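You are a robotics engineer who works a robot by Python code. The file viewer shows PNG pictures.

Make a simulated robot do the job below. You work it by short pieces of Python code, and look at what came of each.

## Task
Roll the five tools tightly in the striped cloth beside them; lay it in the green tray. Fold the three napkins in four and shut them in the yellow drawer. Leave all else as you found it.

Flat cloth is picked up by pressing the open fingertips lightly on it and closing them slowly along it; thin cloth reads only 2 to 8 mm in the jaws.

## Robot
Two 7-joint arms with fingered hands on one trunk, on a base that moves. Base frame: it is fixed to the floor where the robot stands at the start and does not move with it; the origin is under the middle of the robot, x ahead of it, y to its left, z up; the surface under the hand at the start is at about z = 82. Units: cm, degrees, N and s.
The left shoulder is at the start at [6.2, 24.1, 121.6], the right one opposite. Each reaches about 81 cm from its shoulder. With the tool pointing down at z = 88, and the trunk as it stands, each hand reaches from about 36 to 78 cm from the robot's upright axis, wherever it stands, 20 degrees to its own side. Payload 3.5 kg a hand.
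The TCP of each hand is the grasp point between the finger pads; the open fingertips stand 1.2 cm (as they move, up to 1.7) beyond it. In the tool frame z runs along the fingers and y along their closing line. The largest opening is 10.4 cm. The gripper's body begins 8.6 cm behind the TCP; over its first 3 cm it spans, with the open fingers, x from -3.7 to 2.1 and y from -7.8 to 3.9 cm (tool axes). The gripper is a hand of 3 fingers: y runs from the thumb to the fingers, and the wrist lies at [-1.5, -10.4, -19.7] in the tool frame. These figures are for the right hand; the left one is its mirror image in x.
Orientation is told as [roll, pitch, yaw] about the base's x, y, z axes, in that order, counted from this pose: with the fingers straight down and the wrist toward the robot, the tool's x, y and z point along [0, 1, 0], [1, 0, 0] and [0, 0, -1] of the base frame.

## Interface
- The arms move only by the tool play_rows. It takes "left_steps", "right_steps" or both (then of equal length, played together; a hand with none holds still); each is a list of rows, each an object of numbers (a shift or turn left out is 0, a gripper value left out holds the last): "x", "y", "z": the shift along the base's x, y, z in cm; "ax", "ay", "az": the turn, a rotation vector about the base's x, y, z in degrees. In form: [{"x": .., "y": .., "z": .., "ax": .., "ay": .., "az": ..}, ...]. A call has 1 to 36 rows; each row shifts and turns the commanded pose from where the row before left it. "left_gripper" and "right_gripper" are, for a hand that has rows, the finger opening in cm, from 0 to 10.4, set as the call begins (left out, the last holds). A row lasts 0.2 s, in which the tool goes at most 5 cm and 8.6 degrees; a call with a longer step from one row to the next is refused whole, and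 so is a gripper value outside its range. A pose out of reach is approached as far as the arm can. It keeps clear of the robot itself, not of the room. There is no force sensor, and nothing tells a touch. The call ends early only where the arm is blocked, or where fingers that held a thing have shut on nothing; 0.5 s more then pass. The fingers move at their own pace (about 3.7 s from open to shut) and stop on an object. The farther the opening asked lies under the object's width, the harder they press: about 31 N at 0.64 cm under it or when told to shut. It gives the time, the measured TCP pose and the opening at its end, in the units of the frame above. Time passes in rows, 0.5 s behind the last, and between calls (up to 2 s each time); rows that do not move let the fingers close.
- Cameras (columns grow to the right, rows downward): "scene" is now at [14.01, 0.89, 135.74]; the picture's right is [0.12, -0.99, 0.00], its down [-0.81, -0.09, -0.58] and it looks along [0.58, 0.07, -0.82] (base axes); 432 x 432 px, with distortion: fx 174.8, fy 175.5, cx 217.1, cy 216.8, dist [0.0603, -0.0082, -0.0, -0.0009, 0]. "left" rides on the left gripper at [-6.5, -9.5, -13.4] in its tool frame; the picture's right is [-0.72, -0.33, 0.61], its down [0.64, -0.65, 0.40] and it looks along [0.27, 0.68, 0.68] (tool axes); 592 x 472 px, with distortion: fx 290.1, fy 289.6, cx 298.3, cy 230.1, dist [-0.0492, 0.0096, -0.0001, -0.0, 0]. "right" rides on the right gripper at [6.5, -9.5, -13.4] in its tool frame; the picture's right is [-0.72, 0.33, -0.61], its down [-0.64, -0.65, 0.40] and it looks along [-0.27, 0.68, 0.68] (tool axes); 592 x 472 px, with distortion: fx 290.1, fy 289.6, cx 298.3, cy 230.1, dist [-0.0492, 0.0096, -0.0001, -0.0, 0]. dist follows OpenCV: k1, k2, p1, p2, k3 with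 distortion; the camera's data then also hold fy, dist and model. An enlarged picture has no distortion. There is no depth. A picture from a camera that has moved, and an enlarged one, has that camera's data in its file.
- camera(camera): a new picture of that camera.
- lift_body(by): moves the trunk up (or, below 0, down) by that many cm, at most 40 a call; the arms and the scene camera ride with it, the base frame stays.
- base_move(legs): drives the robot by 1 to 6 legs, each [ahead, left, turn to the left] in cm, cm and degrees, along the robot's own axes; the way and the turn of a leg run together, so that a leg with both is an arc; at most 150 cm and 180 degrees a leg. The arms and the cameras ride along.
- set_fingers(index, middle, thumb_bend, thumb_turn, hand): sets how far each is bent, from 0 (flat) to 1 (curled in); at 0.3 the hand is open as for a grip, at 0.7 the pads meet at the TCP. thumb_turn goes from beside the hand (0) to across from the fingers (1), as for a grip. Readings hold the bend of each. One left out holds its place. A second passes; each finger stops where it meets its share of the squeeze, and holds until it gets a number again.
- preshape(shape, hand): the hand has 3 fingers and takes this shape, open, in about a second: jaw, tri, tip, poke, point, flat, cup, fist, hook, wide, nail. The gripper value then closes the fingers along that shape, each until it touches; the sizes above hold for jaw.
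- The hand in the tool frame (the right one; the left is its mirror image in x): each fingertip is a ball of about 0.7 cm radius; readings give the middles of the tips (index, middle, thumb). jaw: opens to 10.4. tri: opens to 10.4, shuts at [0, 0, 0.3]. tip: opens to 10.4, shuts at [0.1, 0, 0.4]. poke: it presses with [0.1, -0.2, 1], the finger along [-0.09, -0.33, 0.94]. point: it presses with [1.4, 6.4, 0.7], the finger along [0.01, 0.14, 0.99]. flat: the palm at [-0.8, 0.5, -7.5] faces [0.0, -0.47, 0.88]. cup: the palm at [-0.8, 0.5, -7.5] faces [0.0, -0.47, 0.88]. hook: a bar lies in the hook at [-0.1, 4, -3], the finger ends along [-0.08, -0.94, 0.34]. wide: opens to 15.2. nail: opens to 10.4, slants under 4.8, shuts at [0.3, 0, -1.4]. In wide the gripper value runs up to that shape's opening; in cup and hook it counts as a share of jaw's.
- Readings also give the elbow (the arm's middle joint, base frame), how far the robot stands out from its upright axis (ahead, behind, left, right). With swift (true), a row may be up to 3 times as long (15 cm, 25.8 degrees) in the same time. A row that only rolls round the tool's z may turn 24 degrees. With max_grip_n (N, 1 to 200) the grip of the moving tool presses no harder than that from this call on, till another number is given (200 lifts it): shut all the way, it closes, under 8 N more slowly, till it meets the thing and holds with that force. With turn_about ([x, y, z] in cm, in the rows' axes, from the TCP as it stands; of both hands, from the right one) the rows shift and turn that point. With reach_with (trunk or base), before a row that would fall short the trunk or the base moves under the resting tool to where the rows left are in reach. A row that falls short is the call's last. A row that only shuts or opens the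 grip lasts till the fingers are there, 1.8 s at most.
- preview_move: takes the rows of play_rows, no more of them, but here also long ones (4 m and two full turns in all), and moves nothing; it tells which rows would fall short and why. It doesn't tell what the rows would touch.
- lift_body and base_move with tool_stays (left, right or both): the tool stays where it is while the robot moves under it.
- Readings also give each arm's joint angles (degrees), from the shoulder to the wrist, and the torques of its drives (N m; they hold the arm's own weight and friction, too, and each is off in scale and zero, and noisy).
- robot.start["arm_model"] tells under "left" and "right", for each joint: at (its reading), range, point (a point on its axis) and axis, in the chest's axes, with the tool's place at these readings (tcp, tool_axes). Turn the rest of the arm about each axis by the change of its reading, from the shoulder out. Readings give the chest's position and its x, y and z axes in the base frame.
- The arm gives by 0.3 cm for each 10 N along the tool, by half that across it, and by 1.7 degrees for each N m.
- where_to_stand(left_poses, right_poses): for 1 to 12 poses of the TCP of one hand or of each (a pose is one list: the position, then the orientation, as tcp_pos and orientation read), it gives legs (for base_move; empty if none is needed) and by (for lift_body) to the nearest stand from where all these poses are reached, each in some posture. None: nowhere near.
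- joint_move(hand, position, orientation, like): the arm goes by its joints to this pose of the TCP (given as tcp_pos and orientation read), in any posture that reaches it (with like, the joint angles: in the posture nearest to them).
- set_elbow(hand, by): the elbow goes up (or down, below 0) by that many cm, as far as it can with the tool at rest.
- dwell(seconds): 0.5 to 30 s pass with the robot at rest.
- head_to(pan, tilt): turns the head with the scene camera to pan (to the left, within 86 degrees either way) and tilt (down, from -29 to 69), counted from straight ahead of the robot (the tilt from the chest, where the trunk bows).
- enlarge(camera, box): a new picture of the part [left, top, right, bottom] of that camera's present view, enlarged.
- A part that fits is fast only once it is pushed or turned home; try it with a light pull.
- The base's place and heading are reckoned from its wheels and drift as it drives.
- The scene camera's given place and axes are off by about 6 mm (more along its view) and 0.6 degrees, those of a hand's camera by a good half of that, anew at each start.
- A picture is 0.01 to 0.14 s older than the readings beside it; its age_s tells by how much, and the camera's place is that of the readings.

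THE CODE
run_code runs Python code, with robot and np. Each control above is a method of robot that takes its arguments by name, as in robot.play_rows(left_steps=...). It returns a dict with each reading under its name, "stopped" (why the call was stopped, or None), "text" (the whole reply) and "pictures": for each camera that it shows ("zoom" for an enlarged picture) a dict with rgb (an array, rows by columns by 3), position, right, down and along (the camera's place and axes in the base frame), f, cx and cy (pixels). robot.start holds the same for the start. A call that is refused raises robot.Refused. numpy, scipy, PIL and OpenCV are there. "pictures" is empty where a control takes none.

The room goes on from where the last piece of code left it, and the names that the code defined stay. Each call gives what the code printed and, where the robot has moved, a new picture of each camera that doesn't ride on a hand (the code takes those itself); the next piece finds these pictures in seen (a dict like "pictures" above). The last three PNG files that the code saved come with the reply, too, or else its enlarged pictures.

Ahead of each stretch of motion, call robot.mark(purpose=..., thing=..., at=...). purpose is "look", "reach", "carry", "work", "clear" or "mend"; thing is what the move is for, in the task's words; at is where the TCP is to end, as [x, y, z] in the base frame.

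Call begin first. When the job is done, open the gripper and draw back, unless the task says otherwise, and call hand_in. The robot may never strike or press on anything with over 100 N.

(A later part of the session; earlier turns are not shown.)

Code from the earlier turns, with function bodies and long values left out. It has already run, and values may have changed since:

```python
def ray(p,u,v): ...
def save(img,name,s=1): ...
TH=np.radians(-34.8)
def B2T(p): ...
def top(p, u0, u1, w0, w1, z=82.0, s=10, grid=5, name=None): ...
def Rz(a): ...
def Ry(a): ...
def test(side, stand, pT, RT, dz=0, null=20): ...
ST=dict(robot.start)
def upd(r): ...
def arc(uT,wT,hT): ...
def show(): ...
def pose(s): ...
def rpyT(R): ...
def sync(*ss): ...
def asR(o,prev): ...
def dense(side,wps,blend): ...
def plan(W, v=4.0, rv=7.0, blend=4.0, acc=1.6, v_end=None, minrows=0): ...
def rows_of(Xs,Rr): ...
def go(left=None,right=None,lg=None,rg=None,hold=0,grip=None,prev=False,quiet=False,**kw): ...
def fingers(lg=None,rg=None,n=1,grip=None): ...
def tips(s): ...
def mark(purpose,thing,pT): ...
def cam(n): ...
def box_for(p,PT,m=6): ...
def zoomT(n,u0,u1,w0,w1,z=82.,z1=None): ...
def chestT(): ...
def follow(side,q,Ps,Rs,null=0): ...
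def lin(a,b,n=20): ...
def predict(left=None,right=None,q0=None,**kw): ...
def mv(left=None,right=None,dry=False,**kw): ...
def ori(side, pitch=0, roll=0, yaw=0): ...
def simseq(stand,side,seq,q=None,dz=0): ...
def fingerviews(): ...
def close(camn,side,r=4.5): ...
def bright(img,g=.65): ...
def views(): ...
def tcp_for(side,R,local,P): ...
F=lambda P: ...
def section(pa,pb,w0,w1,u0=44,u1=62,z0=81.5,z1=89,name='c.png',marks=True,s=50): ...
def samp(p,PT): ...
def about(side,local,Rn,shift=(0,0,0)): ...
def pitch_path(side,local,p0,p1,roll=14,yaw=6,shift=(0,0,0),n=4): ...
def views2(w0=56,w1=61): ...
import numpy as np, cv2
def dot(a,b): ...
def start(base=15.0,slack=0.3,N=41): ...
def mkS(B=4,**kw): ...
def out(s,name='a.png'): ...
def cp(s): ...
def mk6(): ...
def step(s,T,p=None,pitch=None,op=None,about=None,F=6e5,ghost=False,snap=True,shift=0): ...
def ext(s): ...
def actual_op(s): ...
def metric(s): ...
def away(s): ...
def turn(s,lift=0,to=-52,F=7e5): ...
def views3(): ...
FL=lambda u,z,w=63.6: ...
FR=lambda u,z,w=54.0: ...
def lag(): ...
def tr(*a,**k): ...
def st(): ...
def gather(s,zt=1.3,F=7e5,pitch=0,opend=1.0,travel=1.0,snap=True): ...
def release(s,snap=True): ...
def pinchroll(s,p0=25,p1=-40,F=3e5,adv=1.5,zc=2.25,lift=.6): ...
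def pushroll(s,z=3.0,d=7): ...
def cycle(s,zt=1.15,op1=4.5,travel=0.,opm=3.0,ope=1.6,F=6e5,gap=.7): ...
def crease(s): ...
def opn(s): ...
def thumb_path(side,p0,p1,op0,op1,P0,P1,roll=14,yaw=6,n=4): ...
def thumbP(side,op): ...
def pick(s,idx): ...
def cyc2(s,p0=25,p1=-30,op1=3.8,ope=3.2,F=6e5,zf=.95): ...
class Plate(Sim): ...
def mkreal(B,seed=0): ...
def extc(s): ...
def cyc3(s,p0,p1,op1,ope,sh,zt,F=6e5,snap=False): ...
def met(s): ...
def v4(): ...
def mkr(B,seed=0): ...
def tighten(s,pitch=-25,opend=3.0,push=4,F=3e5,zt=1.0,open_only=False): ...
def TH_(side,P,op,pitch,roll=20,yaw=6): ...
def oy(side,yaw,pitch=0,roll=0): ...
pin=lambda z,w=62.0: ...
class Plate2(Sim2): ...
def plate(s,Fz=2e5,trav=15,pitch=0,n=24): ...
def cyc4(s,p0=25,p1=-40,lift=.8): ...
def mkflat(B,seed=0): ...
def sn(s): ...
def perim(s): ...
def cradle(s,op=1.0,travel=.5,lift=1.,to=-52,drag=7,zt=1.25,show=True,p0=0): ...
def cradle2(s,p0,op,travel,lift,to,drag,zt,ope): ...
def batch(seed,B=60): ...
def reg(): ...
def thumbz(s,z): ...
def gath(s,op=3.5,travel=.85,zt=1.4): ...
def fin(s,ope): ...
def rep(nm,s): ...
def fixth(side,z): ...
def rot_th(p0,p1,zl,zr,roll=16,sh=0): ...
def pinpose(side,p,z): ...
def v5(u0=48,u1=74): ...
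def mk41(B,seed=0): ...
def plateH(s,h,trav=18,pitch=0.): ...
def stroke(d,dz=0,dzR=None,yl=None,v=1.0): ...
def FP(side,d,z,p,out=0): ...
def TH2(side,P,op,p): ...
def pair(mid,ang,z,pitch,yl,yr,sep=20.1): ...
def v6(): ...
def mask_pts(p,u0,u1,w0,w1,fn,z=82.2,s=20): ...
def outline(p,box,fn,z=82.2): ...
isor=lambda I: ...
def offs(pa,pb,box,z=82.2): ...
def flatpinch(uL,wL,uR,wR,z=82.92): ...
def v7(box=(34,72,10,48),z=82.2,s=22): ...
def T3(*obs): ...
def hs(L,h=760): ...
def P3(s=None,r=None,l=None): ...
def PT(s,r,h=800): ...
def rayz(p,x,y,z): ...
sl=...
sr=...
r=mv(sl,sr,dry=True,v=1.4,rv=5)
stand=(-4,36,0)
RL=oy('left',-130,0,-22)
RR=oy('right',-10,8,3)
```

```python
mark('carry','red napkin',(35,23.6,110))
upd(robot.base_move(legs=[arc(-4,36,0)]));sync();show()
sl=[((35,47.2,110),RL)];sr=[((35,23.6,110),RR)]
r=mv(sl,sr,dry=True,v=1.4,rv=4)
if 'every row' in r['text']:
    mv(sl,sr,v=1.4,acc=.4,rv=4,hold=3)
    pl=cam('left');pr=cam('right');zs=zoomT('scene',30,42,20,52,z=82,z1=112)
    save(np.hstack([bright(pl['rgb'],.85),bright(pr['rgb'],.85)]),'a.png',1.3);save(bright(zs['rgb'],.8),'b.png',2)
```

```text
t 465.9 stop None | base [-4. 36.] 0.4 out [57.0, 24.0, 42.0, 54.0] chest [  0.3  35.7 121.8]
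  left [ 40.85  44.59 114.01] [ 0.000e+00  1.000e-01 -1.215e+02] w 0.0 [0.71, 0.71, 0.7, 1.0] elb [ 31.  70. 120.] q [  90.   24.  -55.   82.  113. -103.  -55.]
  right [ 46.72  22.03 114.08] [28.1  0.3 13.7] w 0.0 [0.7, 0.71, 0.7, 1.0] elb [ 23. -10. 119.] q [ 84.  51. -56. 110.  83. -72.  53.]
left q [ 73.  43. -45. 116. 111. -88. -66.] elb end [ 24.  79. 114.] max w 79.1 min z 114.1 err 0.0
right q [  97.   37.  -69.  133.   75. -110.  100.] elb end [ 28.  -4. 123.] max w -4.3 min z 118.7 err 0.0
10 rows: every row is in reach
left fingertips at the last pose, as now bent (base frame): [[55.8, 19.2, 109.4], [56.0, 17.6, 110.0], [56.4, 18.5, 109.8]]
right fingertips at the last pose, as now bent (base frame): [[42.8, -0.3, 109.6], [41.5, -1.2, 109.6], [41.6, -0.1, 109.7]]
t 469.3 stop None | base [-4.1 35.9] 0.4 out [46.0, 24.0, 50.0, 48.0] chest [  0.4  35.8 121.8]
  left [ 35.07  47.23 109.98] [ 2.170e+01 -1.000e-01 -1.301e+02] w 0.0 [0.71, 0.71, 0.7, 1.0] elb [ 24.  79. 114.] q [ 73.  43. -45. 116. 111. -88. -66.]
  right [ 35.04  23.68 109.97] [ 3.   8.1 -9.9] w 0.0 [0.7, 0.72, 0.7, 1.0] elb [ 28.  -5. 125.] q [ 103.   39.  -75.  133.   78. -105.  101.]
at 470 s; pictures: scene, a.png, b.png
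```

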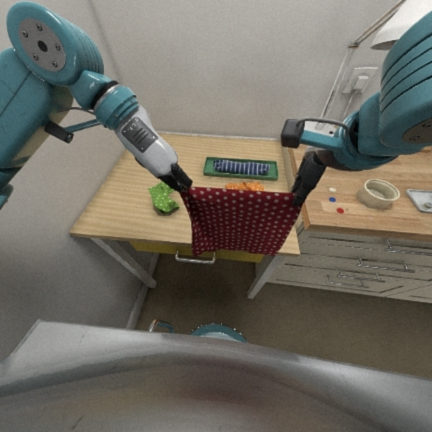

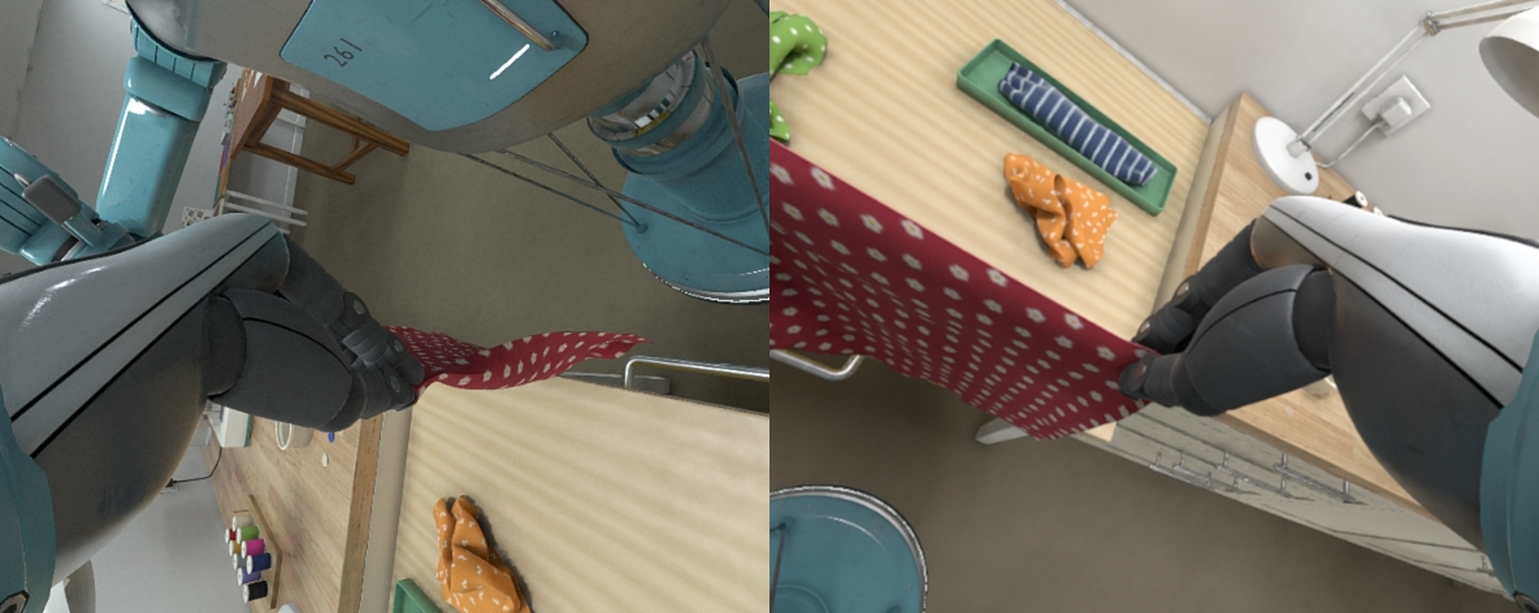

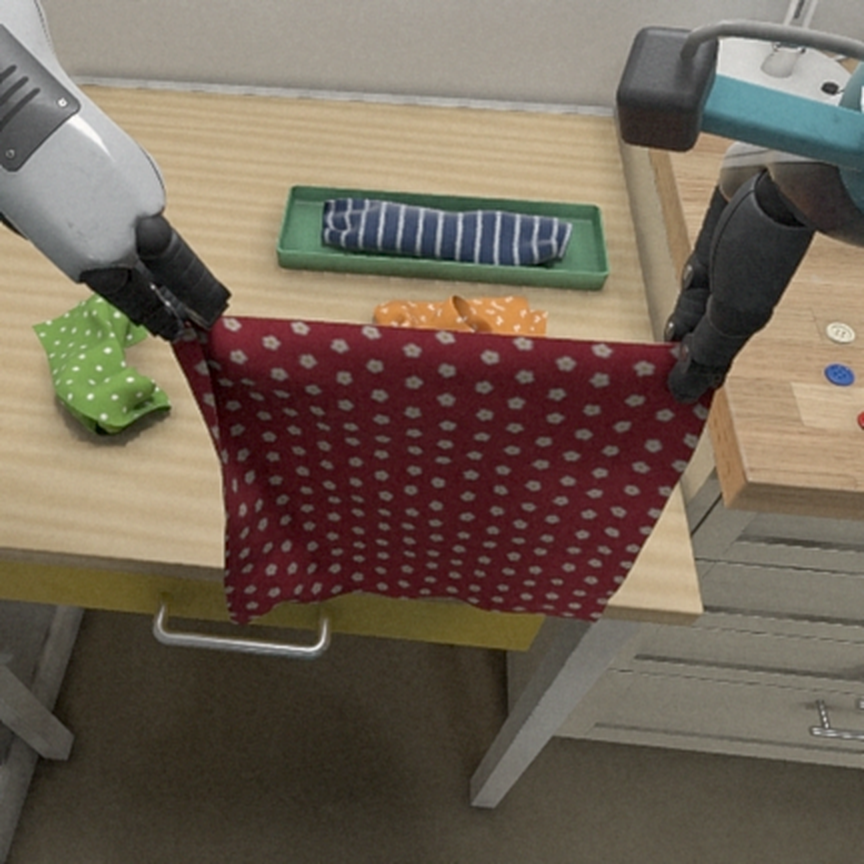

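```python
print(T3((zs,300,310),(pr,(1040-769.6)/1.3,440/1.3)),T3((zs,117,312),(pl,648/1.3,340/1.3)))
print('edge',rayz(zs,0,275,82.05),rayz(zs,100,283,82.05),rayz(zs,350,304,82.05))
print('edge L',rayz(pl,560/1.3,378/1.3,82.05),rayz(pl,760/1.3,412/1.3,82.05),'corner R',rayz(pr,(1112-769.6)/1.3,442/1.3,82.05))
top(cam('scene'),30,84,10,76,z=82.2,s=13,grid=2,name='c.png');None
```

```text
(array([33.9, 21.2, 84.6]), array([0.11, 0.11])) (array([31.3, 46.6, 83.4]), array([0.29, 0.29]))
edge [35.3 66.3 82. ] [35.8 50.6 82. ] [37.  13.1 82. ]
edge L [36.5 37.6 82. ] [35.9 53.9 82. ] corner R [37.  12.4 82. ]
at 470 s; pictures: c.png
```

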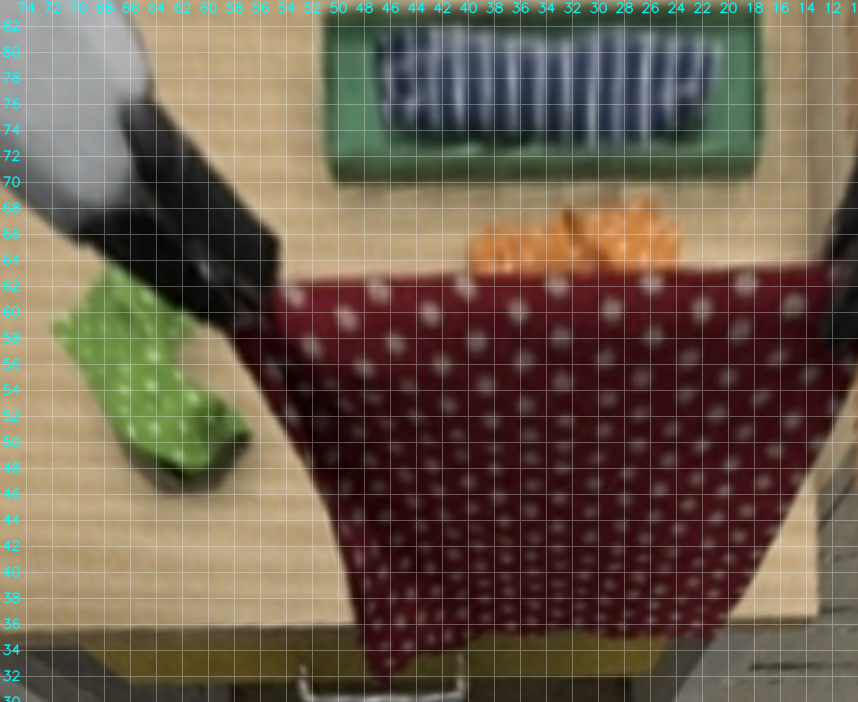

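```python
path=[(34.8,106.3),(40,105.8),(46.5,103),(51.5,98.8),(53.8,96.2)]
sl=[((u-.35,47.4,z),RL) for u,z in path];sr=[((u+.35,23.7,z),oy('right',-10,8-i,3)) for i,(u,z) in enumerate(path)]
r=mv(sl,sr,dry=True,v=1.4)
if 'every row' in r['text']:
    mark('work','red napkin',(54,23.7,96.2))
    mv(sl,sr,v=1.4,acc=.4,hold=1)
    pl,pr,zs=v7((32,64,16,54))
```

```text
left q [  74.   22.  -54.   57.   98.  -89. -109.] elb end [ 29.  69. 112.] max w 79.5 min z 111.9 err 0.0
right q [ 89.  30. -88.  93.  51. -77.  79.] elb end [ 30.  -1. 118.] max w -0.9 min z 117.7 err 0.0
19 rows: every row is in reach
left fingertips at the last pose, as now bent (base frame): [[71.0, 8.9, 95.7], [71.3, 7.3, 96.2], [71.6, 8.2, 96.0]]
right fingertips at the last pose, as now bent (base frame): [[58.7, -11.2, 95.8], [57.4, -12.1, 95.7], [57.5, -10.8, 95.8]]
t 474.4 stop None | base [-4.1 35.9] 0.4 out [65.0, 24.0, 40.0, 43.0] chest [  0.4  35.8 121.8]
  left [53.53 47.4  96.2 ] [  21.7   -0.2 -130.1] w 0.0 [0.71, 0.71, 0.7, 1.0] elb [ 30.  69. 112.] q [  74.   21.  -52.   56.   97.  -90. -109.]
  right [54.14 23.8  96.14] [ 2.6  4.3 -9.9] w 0.0 [0.7, 0.72, 0.7, 1.0] elb [ 30.  -1. 118.] q [ 90.  30. -90.  93.  52. -77.  79.]
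at 475 s; pictures: scene, c.png, a.png
```

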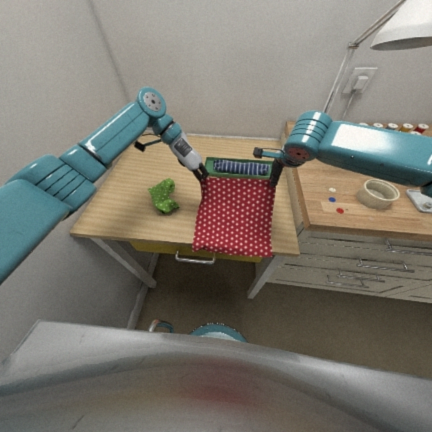

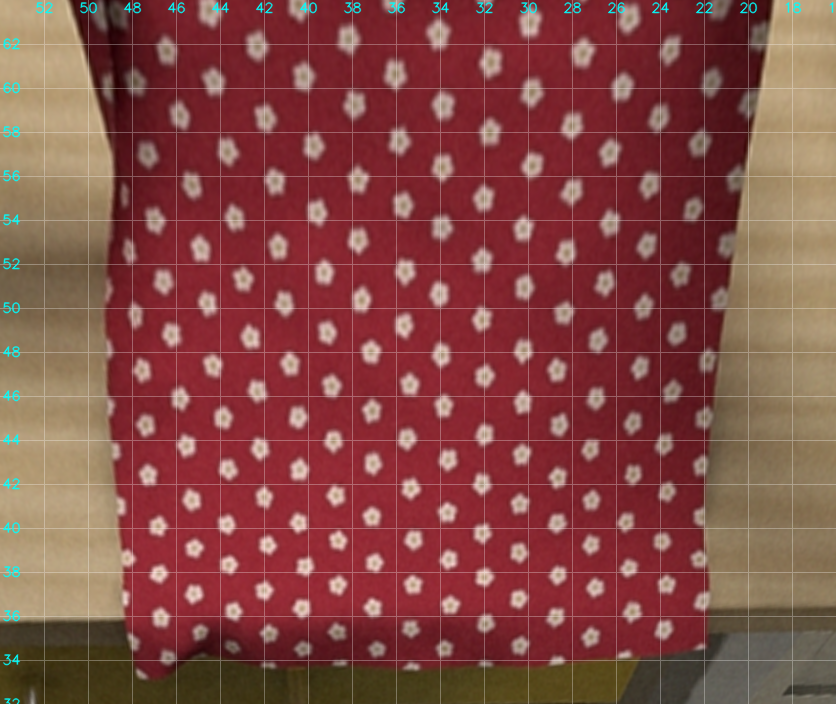

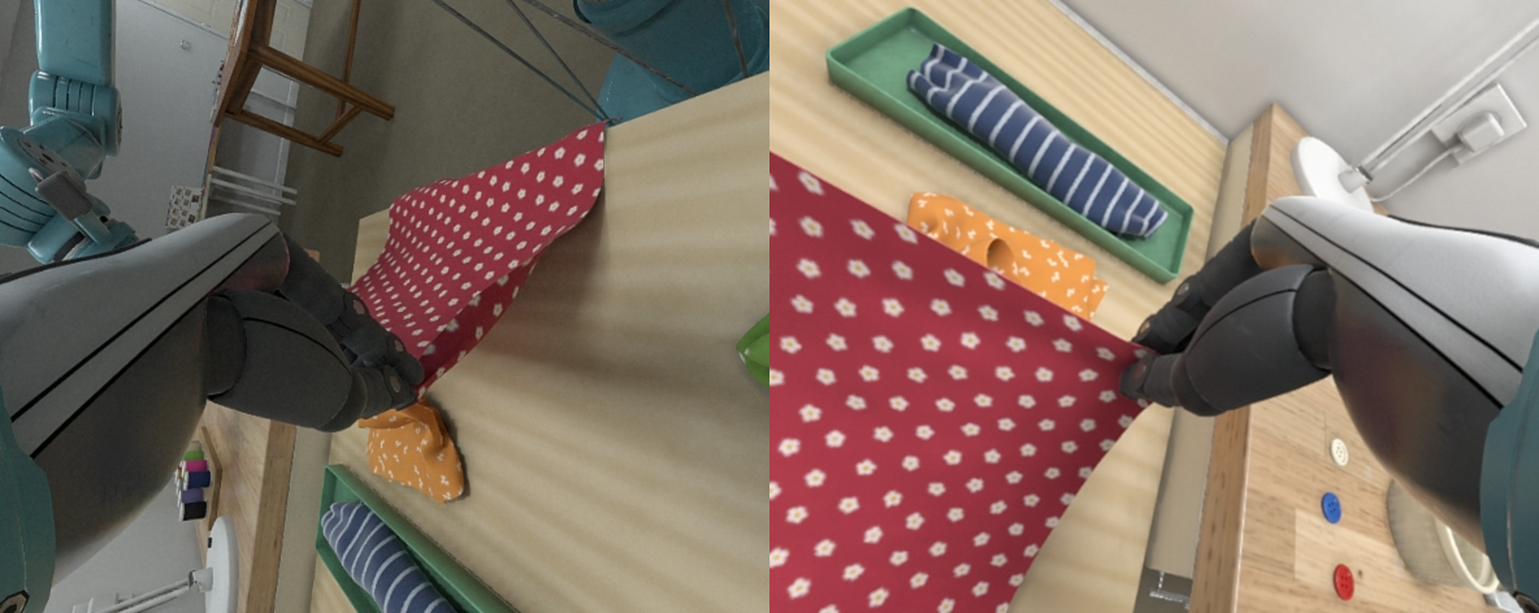

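```python
path=[(56.2,98.6),(56.3,97),(54,95)]
sl=[((u-.35,47.4,z),oy('left',-135,0,-25)) for u,z in path];sr=[((u+.35,23.7,z),oy('right',-10,3,3)) for i,(u,z) in enumerate(path)]
r=mv(sl,sr,dry=True,v=1.2,blend=1)
if 'every row' in r['text']:
    mv(sl,sr,v=1.2,acc=.4,hold=1,blend=1)
    pl,pr,zs=v7((32,64,16,54))
```

```text
left q [  73.   20.  -52.   53.   98.  -91. -118.] elb end [ 29.  68. 111.] max w 68.7 min z 111.5 err 0.0
right q [ 88.  30. -90.  93.  50. -75.  80.] elb end [ 30.  -1. 118.] max w 0.2 min z 117.5 err 0.0
7 rows: every row is in reach
left fingertips at the last pose, as now bent (base frame): [[71.2, 8.7, 94.5], [71.3, 7.1, 95.1], [71.8, 8.0, 94.9]]
right fingertips at the last pose, as now bent (base frame): [[58.8, -11.2, 94.6], [57.5, -12.2, 94.5], [57.7, -11.0, 94.6]]
t 476.8 stop None | base [-4.1 35.9] 0.4 out [66.0, 24.0, 40.0, 43.0] chest [  0.4  35.7 121.7]
  left [53.72 47.42 95.  ] [ 2.48e+01 -1.00e-01 -1.35e+02] w 0.0 [0.71, 0.71, 0.7, 1.0] elb [ 30.  68. 112.] q [  74.   20.  -54.   52.   99.  -90. -118.]
  right [54.35 23.79 94.94] [  3.    3.3 -10. ] w 0.0 [0.7, 0.72, 0.7, 1.0] elb [ 30.  -1. 118.] q [ 89.  30. -91.  93.  50. -75.  80.]
at 477 s; pictures: scene, c.png, a.png
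```

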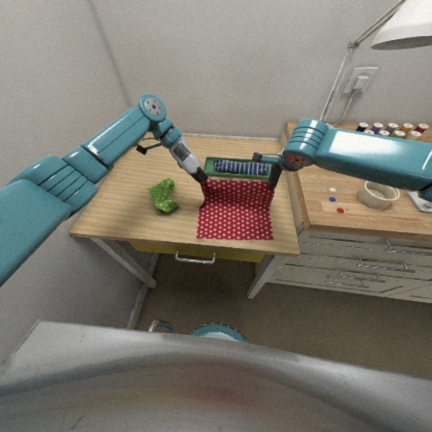

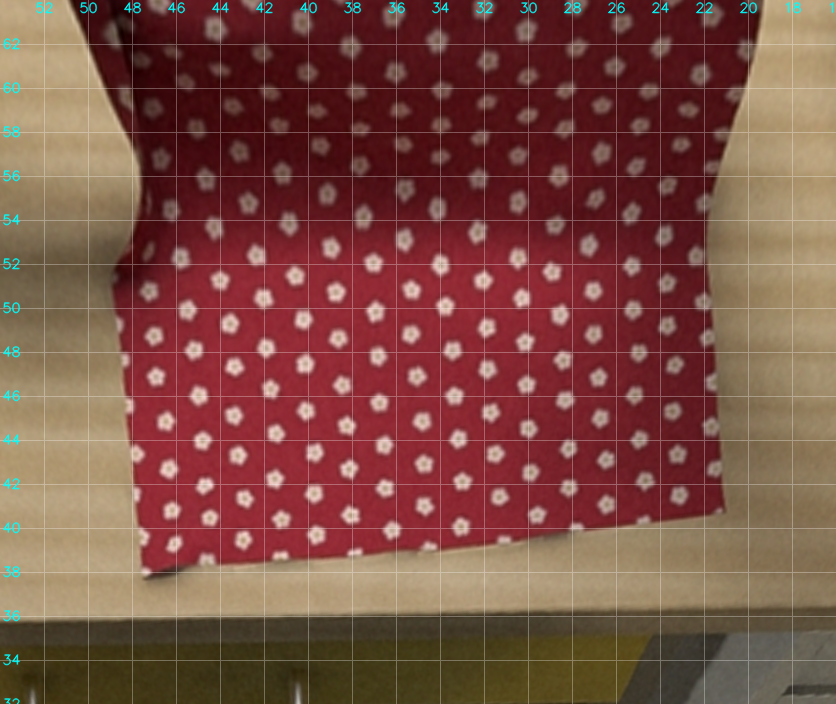

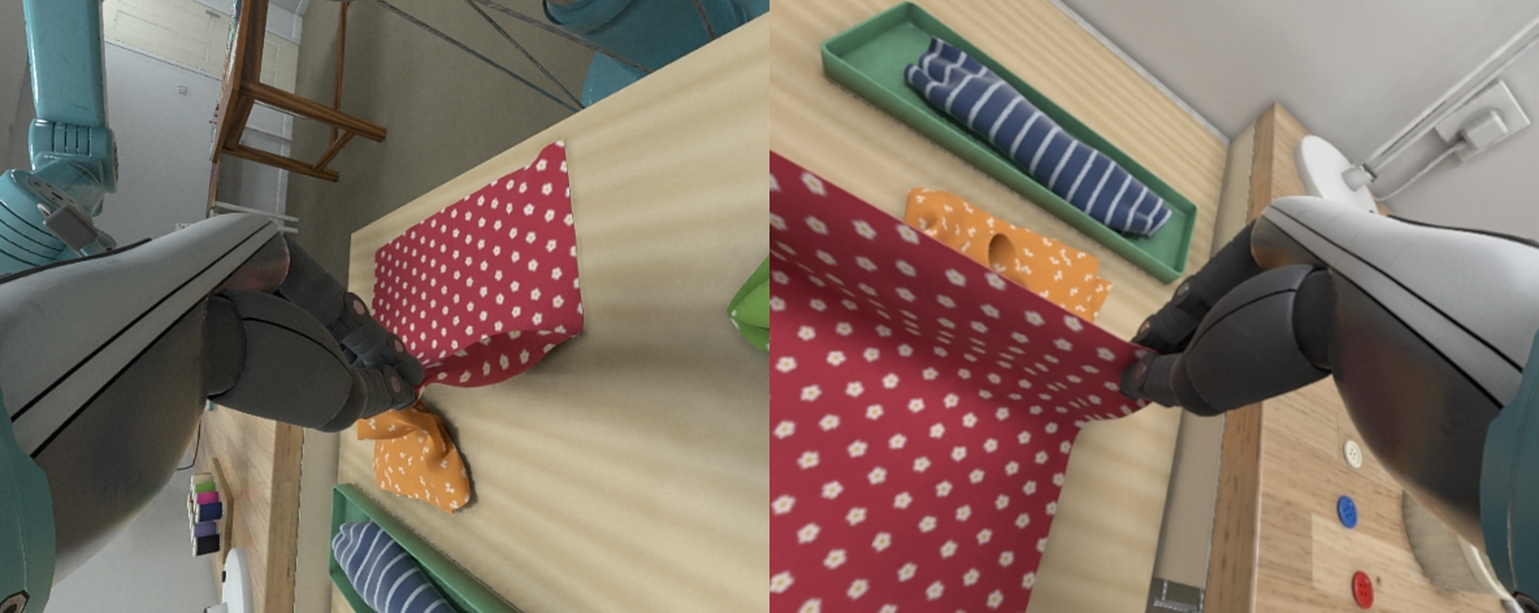

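```python
def lean(R,p): return Ry(p)@R
RL0=oy('left',-135,0,-25)
sl=[((49.3,47.2,93.6),lean(RL0,-2)),((43.8,46.9,90),lean(RL0,-6)),((40.2,46.6,86.3),lean(RL0,-10)),((38.8,46.5,84.0),lean(RL0,-12))]
sr=[((51,23.5,93.6),oy('right',-6,-3,3)),((46.5,23.2,90),oy('right',0,-12,3)),((43.2,22.9,86.3),oy('right',4,-21,3)),((41.8,22.8,84.0),oy('right',6,-26,3))]
r=mv(sl,sr,dry=True,v=1.3)
if 'every row' in r['text']:
    mark('work','red napkin',(41.8,22.8,84))
    mv(sl,sr,v=1.3,acc=.4,hold=1)
    pl,pr,zs=v7((32,64,16,54))
```

```text
left q [  44.   43.  -56.  105.   84.  -63. -105.] elb end [ 18.  79. 103.] max w 78.6 min z 103.4 err 0.0
right q [  65.   44. -110.  122.  -20.  -74.  107.] elb end [ 22.  -7. 108.] max w -0.8 min z 108.3 err 0.0
16 rows: every row is in reach
left fingertips at the last pose, as now bent (base frame): [[58.6, 16.4, 83.4], [58.6, 14.9, 84.2], [59.1, 15.7, 83.9]]
right fingertips at the last pose, as now bent (base frame): [[48.0, -4.8, 83.7], [47.1, -6.1, 83.5], [47.0, -4.9, 83.2]]
t 480.9 stop None | base [-4.1 35.9] 0.4 out [48.0, 24.0, 50.0, 50.0] chest [  0.4  35.8 121.8]
  left [38.86 46.5  83.96] [  33.3    8.3 -134.7] w 0.0 [0.71, 0.71, 0.7, 1.0] elb [ 18.  78. 103.] q [  44.   42.  -56.  104.   84.  -63. -106.]
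  right [41.77 22.88 83.99] [  3.1 -25.8   6.1] w 0.0 [0.7, 0.72, 0.7, 1.0] elb [ 22.  -7. 108.] q [  65.   44. -110.  122.  -20.  -74.  107.]
at 481 s; pictures: scene, c.png, a.png
```

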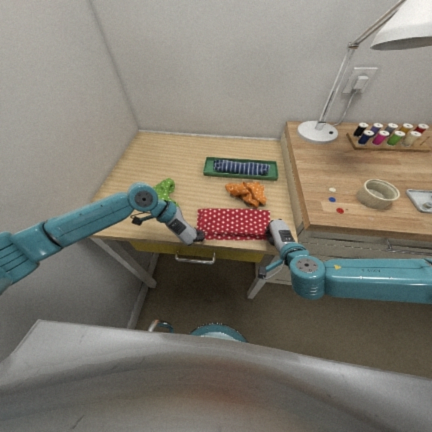

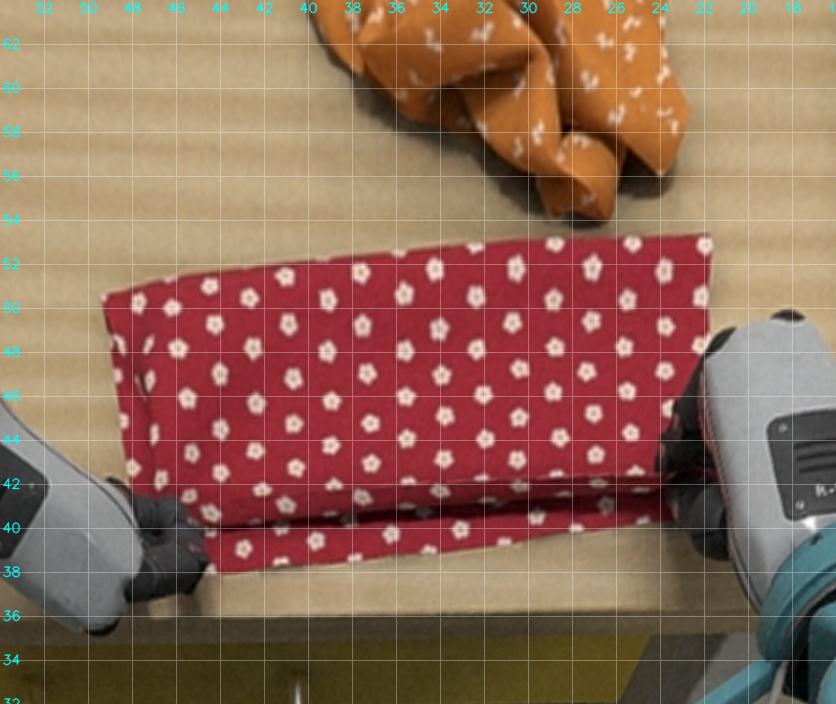

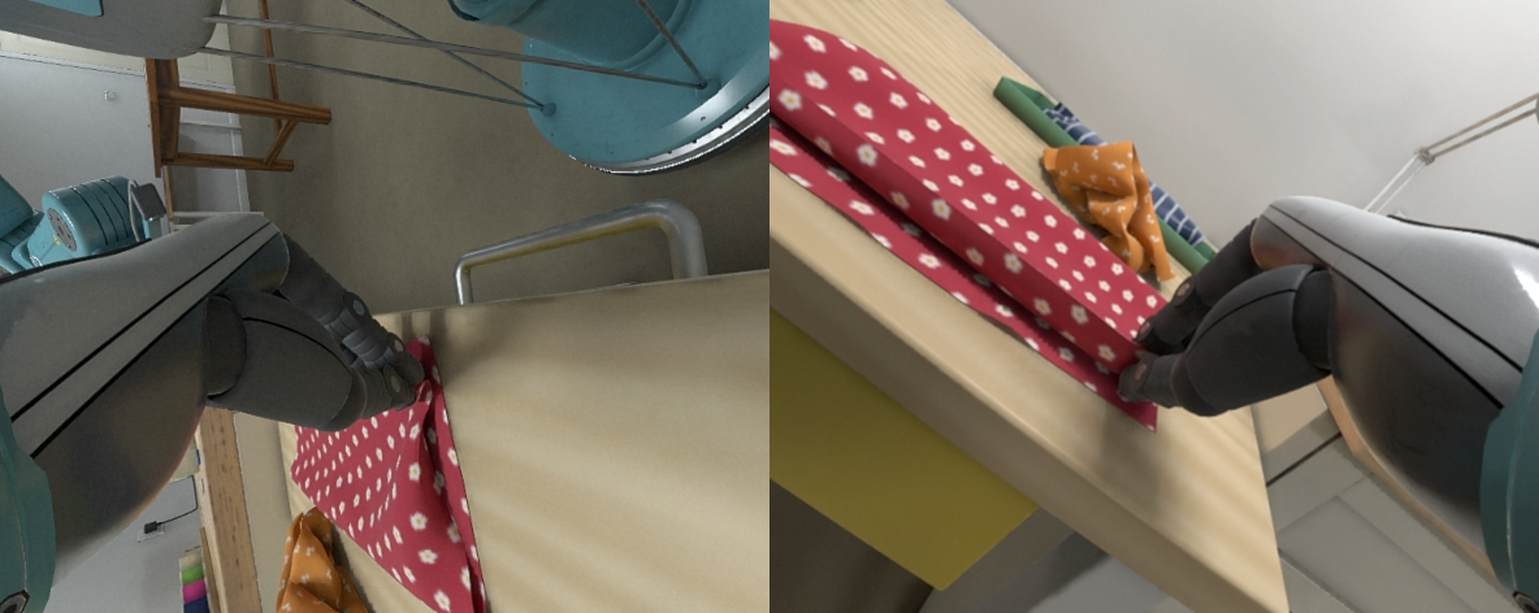

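```python
mark('clear','red napkin',(36,50,92))
fingers(lg=1.8,rg=1.8,n=4)
sl=[((38.2,47,86.5),None),((37,50,91),oy('left',-95,0,-10)),((36,52,93),oy('left',-50,-5,0))]
sr=[((40.8,22.5,86.3),None),((40.5,21,91),oy('right',15,-15,3)),((42,20,94),oy('right',30,-8,3))]
mv(sl,sr,v=2,acc=.6,rv=8,lg=4,rg=4)
pl,pr,zs=v7((32,64,16,54))
```

```text
Traceback (most recent call last):
  File "code212", line 5, in <module>
    mv(sl,sr,v=2,acc=.6,rv=8,lg=4,rg=4)
    ~~^^^^^^^^^^^^^^^^^^^^^^^^^^^^^^^^^
  File "code18", line 13, in mv
    elif E[:,1].max()>WALL: raise RuntimeError('elbow near wall %.1f'%E[:,1].max())
                            ^^^^^^^^^^^^^^^^^^^^^^^^^^^^^^^^^^^^^^^^^^^^^^^^^^^^^^^
RuntimeError: elbow near wall 84.2
at 483 s; pictures: scene
```

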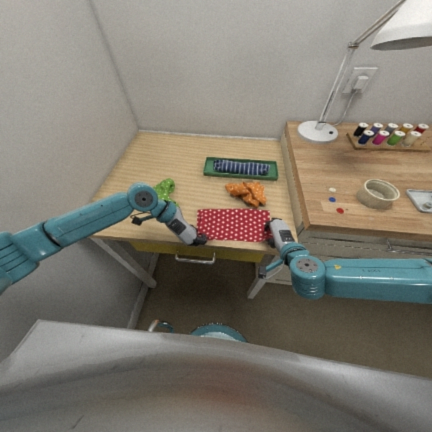

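```python
sl=[((38.2,46.8,86.5),None),((38,47,91),oy('left',-95,0,-10)),((38,46,94),oy('left',-45,-5,0))]
mv(sl,sr,v=2,acc=.6,rv=8,lg=4,rg=4)
pl,pr,zs=v7((32,64,16,54))
```

```text
t 486.3 stop None | base [-4.1 35.9] 0.4 out [52.0, 24.0, 50.0, 55.0] chest [  0.4  35.8 121.8]
  left [38.06 45.96 94.03] [ -0.3  -5.1 -44.9] w 3.86 [0.55, 0.55, 0.55, 1.0] elb [ 17.  78. 103.] q [ 41.  41. -45. 129.  45. -74.  19.]
  right [41.96 19.98 93.98] [ 2.8 -8.  30.2] w 4.09 [0.55, 0.55, 0.53, 1.0] elb [ 20. -13. 121.] q [  98.   59. -113.  127.   37.  -41.   65.]
at 486 s; pictures: scene, c.png, a.png
```

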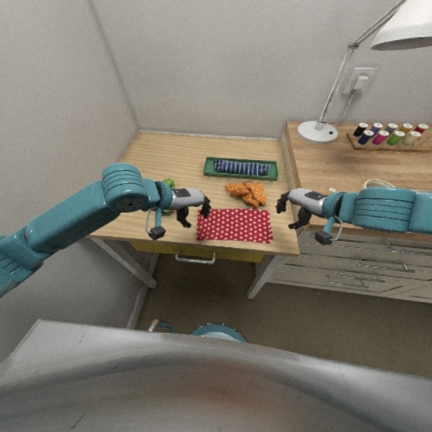

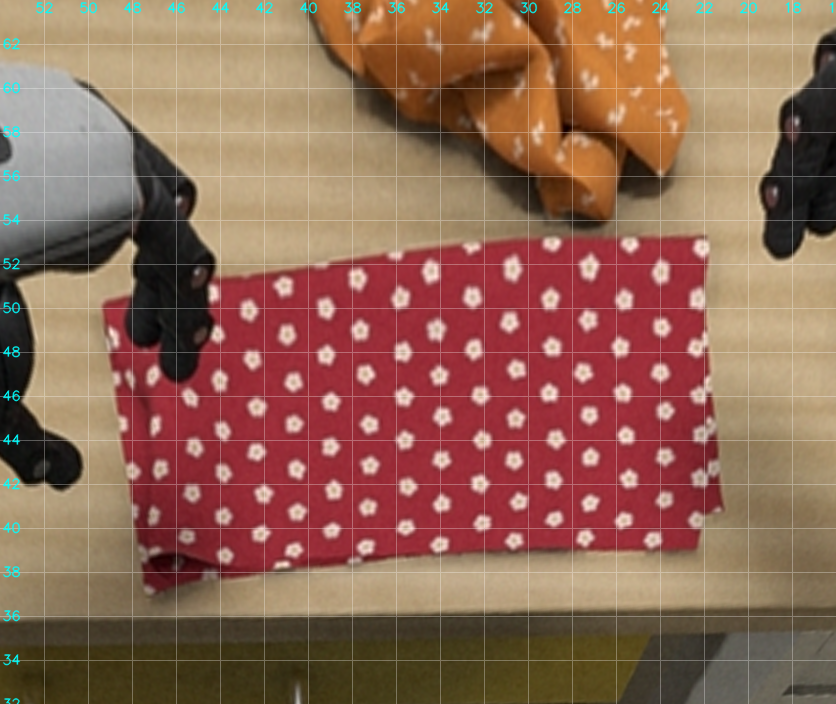

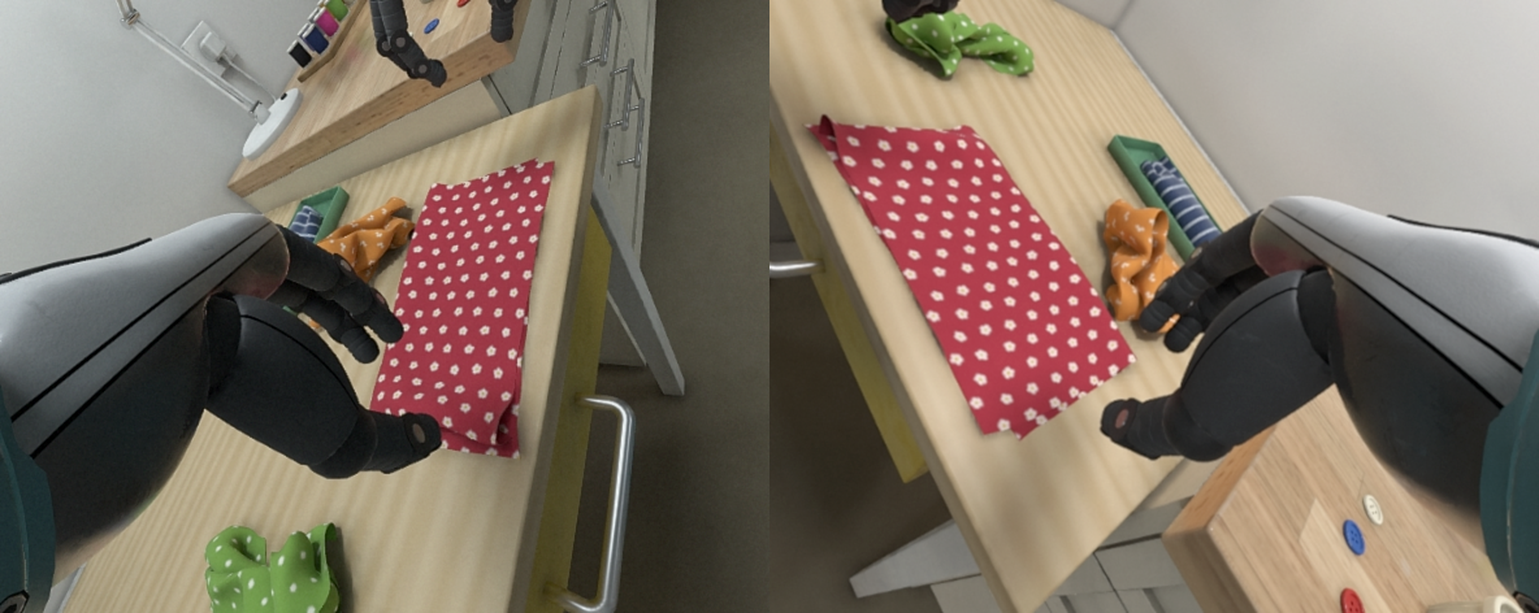

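```python
za=zoomT('left',36,44,42,50,z1=84);zb=zoomT('right',36,46,42,50,z1=84)
save(hs([za,zb],600),'a.png',1)
zh=zoomT('scene',30,38,36,58,z=72,z1=82);zl=zoomT('left',31,38,37,57,z=72,z1=78)
save(hs([zh,zl],760),'b.png',1)
```

```text
at 486 s; pictures: a.png, b.png
```

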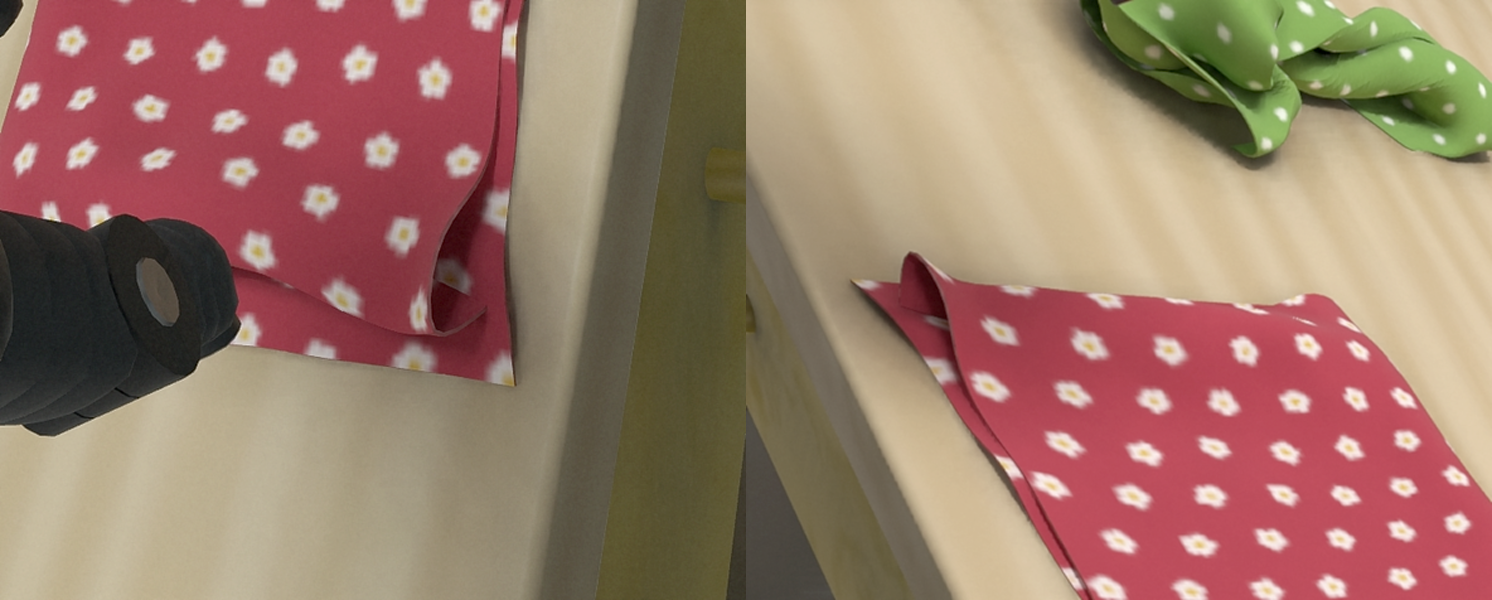

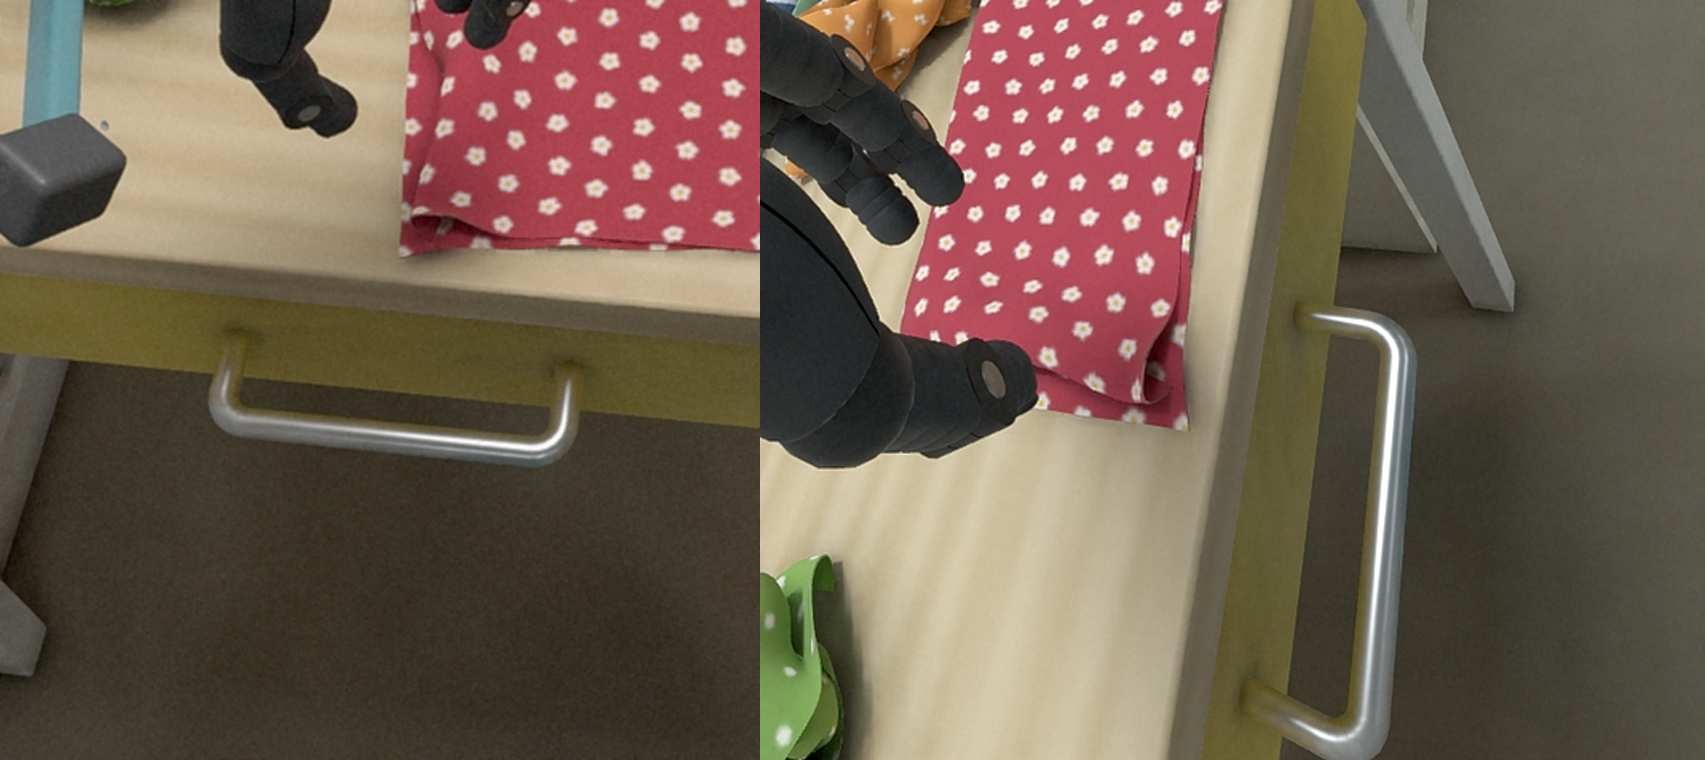

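```python
def PH(s,l): return T3((zh,s[0]*432/760,s[1]*432/760),(zl,(l[0]-760)*476/760,l[1]*476/760))
print(PH((570,372),(1300,317)),PH((237,337),(1250,692)),PH((558,448),(1392,342)),PH((224,414),(1362,738)),sep='\n')
def rayu(p,x,y,u):
    o=B2T(p['position']);d=Rz(-np.degrees(TH))@ray(p,x,y);return (o+d*(u-o[0])/d[0]).round(1)
print('bottom of front',rayu(zh,400*432/760,390*432/760,36.5),rayu(zl,(1310-760)*476/760,450*476/760,36.5))
print('table under edge',rayu(zh,400*432/760,311*432/760,36.0))
print(rayz(zl,(1238-760)*476/760,300*476/760,82.05))
r=robot.preview_move(left_steps=[{'x':0.}]);print(r['text'])
```

```text
(array([36.9, 41. , 73.8]), array([0.07, 0.07]))
(array([36.4, 54.7, 74.4]), array([0.08, 0.08]))
(array([33.7, 41.2, 73. ]), array([0.07, 0.07]))
(array([32.8, 54.2, 75.1]), array([0.06, 0.06]))
bottom of front [36.5 48.4 70.4] [36.5 46.  71.6]
table under edge [36.  47.4 79.5]
[36.2 42.8 82. ]
every row is in reach
left fingertips at the last pose, as now bent (base frame): [[57.4, 13.3, 93.8], [59.1, 13.6, 93.8], [57.1, 18.8, 93.5]]
at 486 s; pictures: scene
```

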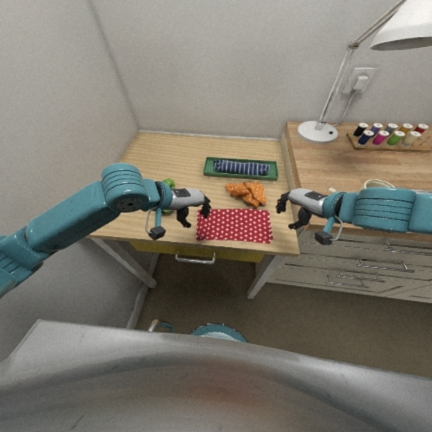

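```python
RH=oy('left',2,-18)
d=19
mv([((33+d,47.8,84),RH),((33.3+d,47.8,73.4),RH),((12.3+d,47.1,73.4),RH),((12.3+d,47.1,86),RH)],None,dry=True,v=3)
print(ST['robot x, y, heading'])
```

```text
left q [ -1.  24. -50. 137. -35. -80.  53.] elb end [ 0. 70. 93.] max w 78.2 min z 92.8 err 0.0
23 rows: every row is in reach
left fingertips at the last pose, as now bent (base frame): [[54.6, 18.8, 86.5], [55.5, 20.2, 86.5], [50.5, 22.2, 84.8]]
[17.16, 31.83, -34.4]
at 486 s; pictures: scene
```

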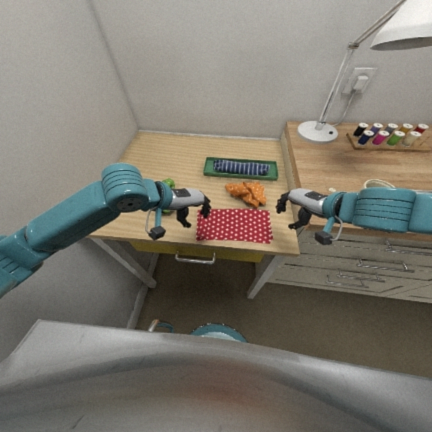

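```python
mark('reach','yellow drawer',(33.3,47.8,73.4))
upd(robot.base_move(legs=[arc(-23,35.5,1)],tool_stays='left'));sync();show()
mv([((33,47.3,87),oy('left',-10,-15)),((31.6,47.8,80),RH)],None,v=2,acc=.5,lg=3)
zh=zoomT('scene',28,38,38,58,z=72,z1=84);zl=zoomT('left',30,38,37,57,z=72,z1=80)
save(hs([zh,zl],760),'b.png',1)
```

```text
t 490.7 stop None | base [-23.1  35.3] 0.7 out [67.0, 24.0, 42.0, 55.0] chest [-18.3  35.5 121.8]
  left [38.28 46.04 94.  ] [  0.1  -5.2 -45.1] w 3.86 [0.55, 0.55, 0.55, 1.0] elb [  7.  70. 106.] q [ 61.  23. -46.  79.  57. -65. -10.]
  right [23.42 20.16 93.97] [ 2.8 -8.  30.7] w 4.09 [0.55, 0.55, 0.53, 1.0] elb [  2. -13. 121.] q [  98.   59. -113.  127.   37.  -41.   65.]
t 493.7 stop None | base [-23.1  35.3] 0.7 out [59.0, 24.0, 38.0, 55.0] chest [-18.4  35.5 121.8]
  left [31.57 47.74 80.  ] [ -0.1 -18.1   2.2] w 3.1 [0.58, 0.58, 0.58, 1.0] elb [-6. 67. 94.] q [ 25.  18. -44.  97. -17. -60.  54.]
  right [23.4  20.17 93.98] [ 2.8 -8.  30.7] w 4.09 [0.55, 0.55, 0.53, 1.0] elb [  2. -13. 121.] q [  98.   59. -113.  127.   37.  -41.   65.]
at 494 s; pictures: scene, b.png
```

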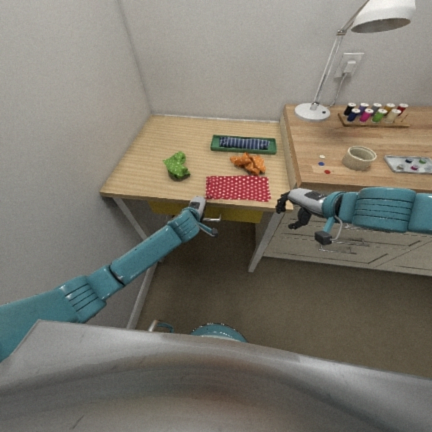

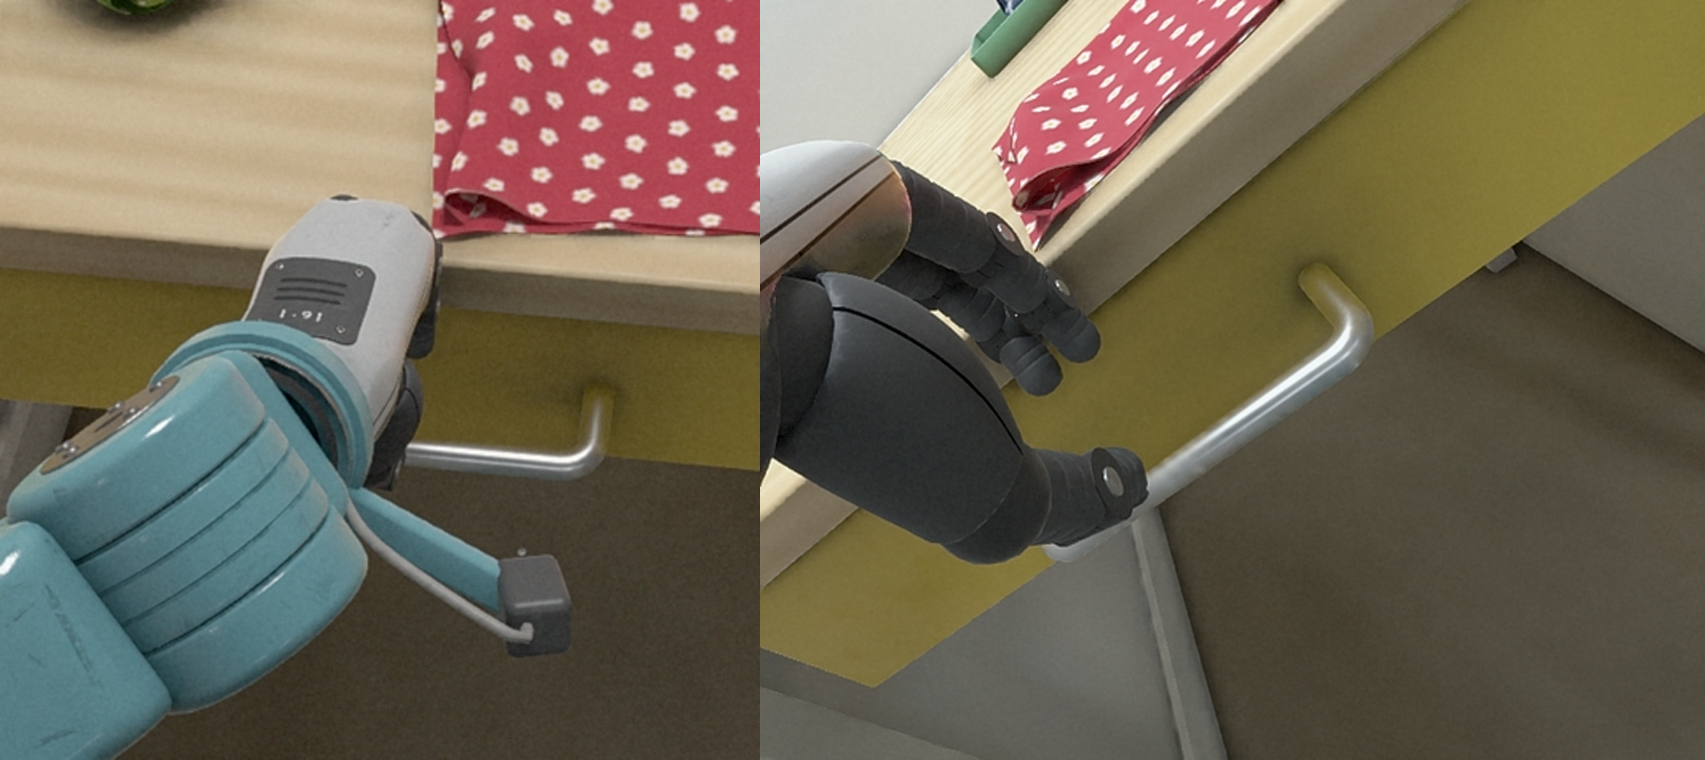

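```python
print(PH((598,392),(1316,278)),PH((588,458),(1357,345)))
print([rayz(zl,(x-760)*476/760,y*476/760,74.2) for x,y in[(1316,278),(1357,345),(1250,425),(1160,485)]])
print([rayz(zh,x*432/760,y*432/760,74.2) for x,y in[(598,392),(588,460),(420,455)]])
```

```text
(array([36.5, 41. , 74.2]), array([0.17, 0.17])) (array([34.9, 41.3, 71.9]), array([0.04, 0.04]))
[array([36.5, 40.8, 74.2]), array([32.9, 41.2, 74.2]), array([32.6, 45.4, 74.2]), array([32.6, 49.3, 74.2])]
[array([36.6, 41.1, 74.2]), array([33.3, 41.1, 74.2]), array([32.7, 47.6, 74.2])]
at 494 s; pictures: none, as the robot has not moved
```

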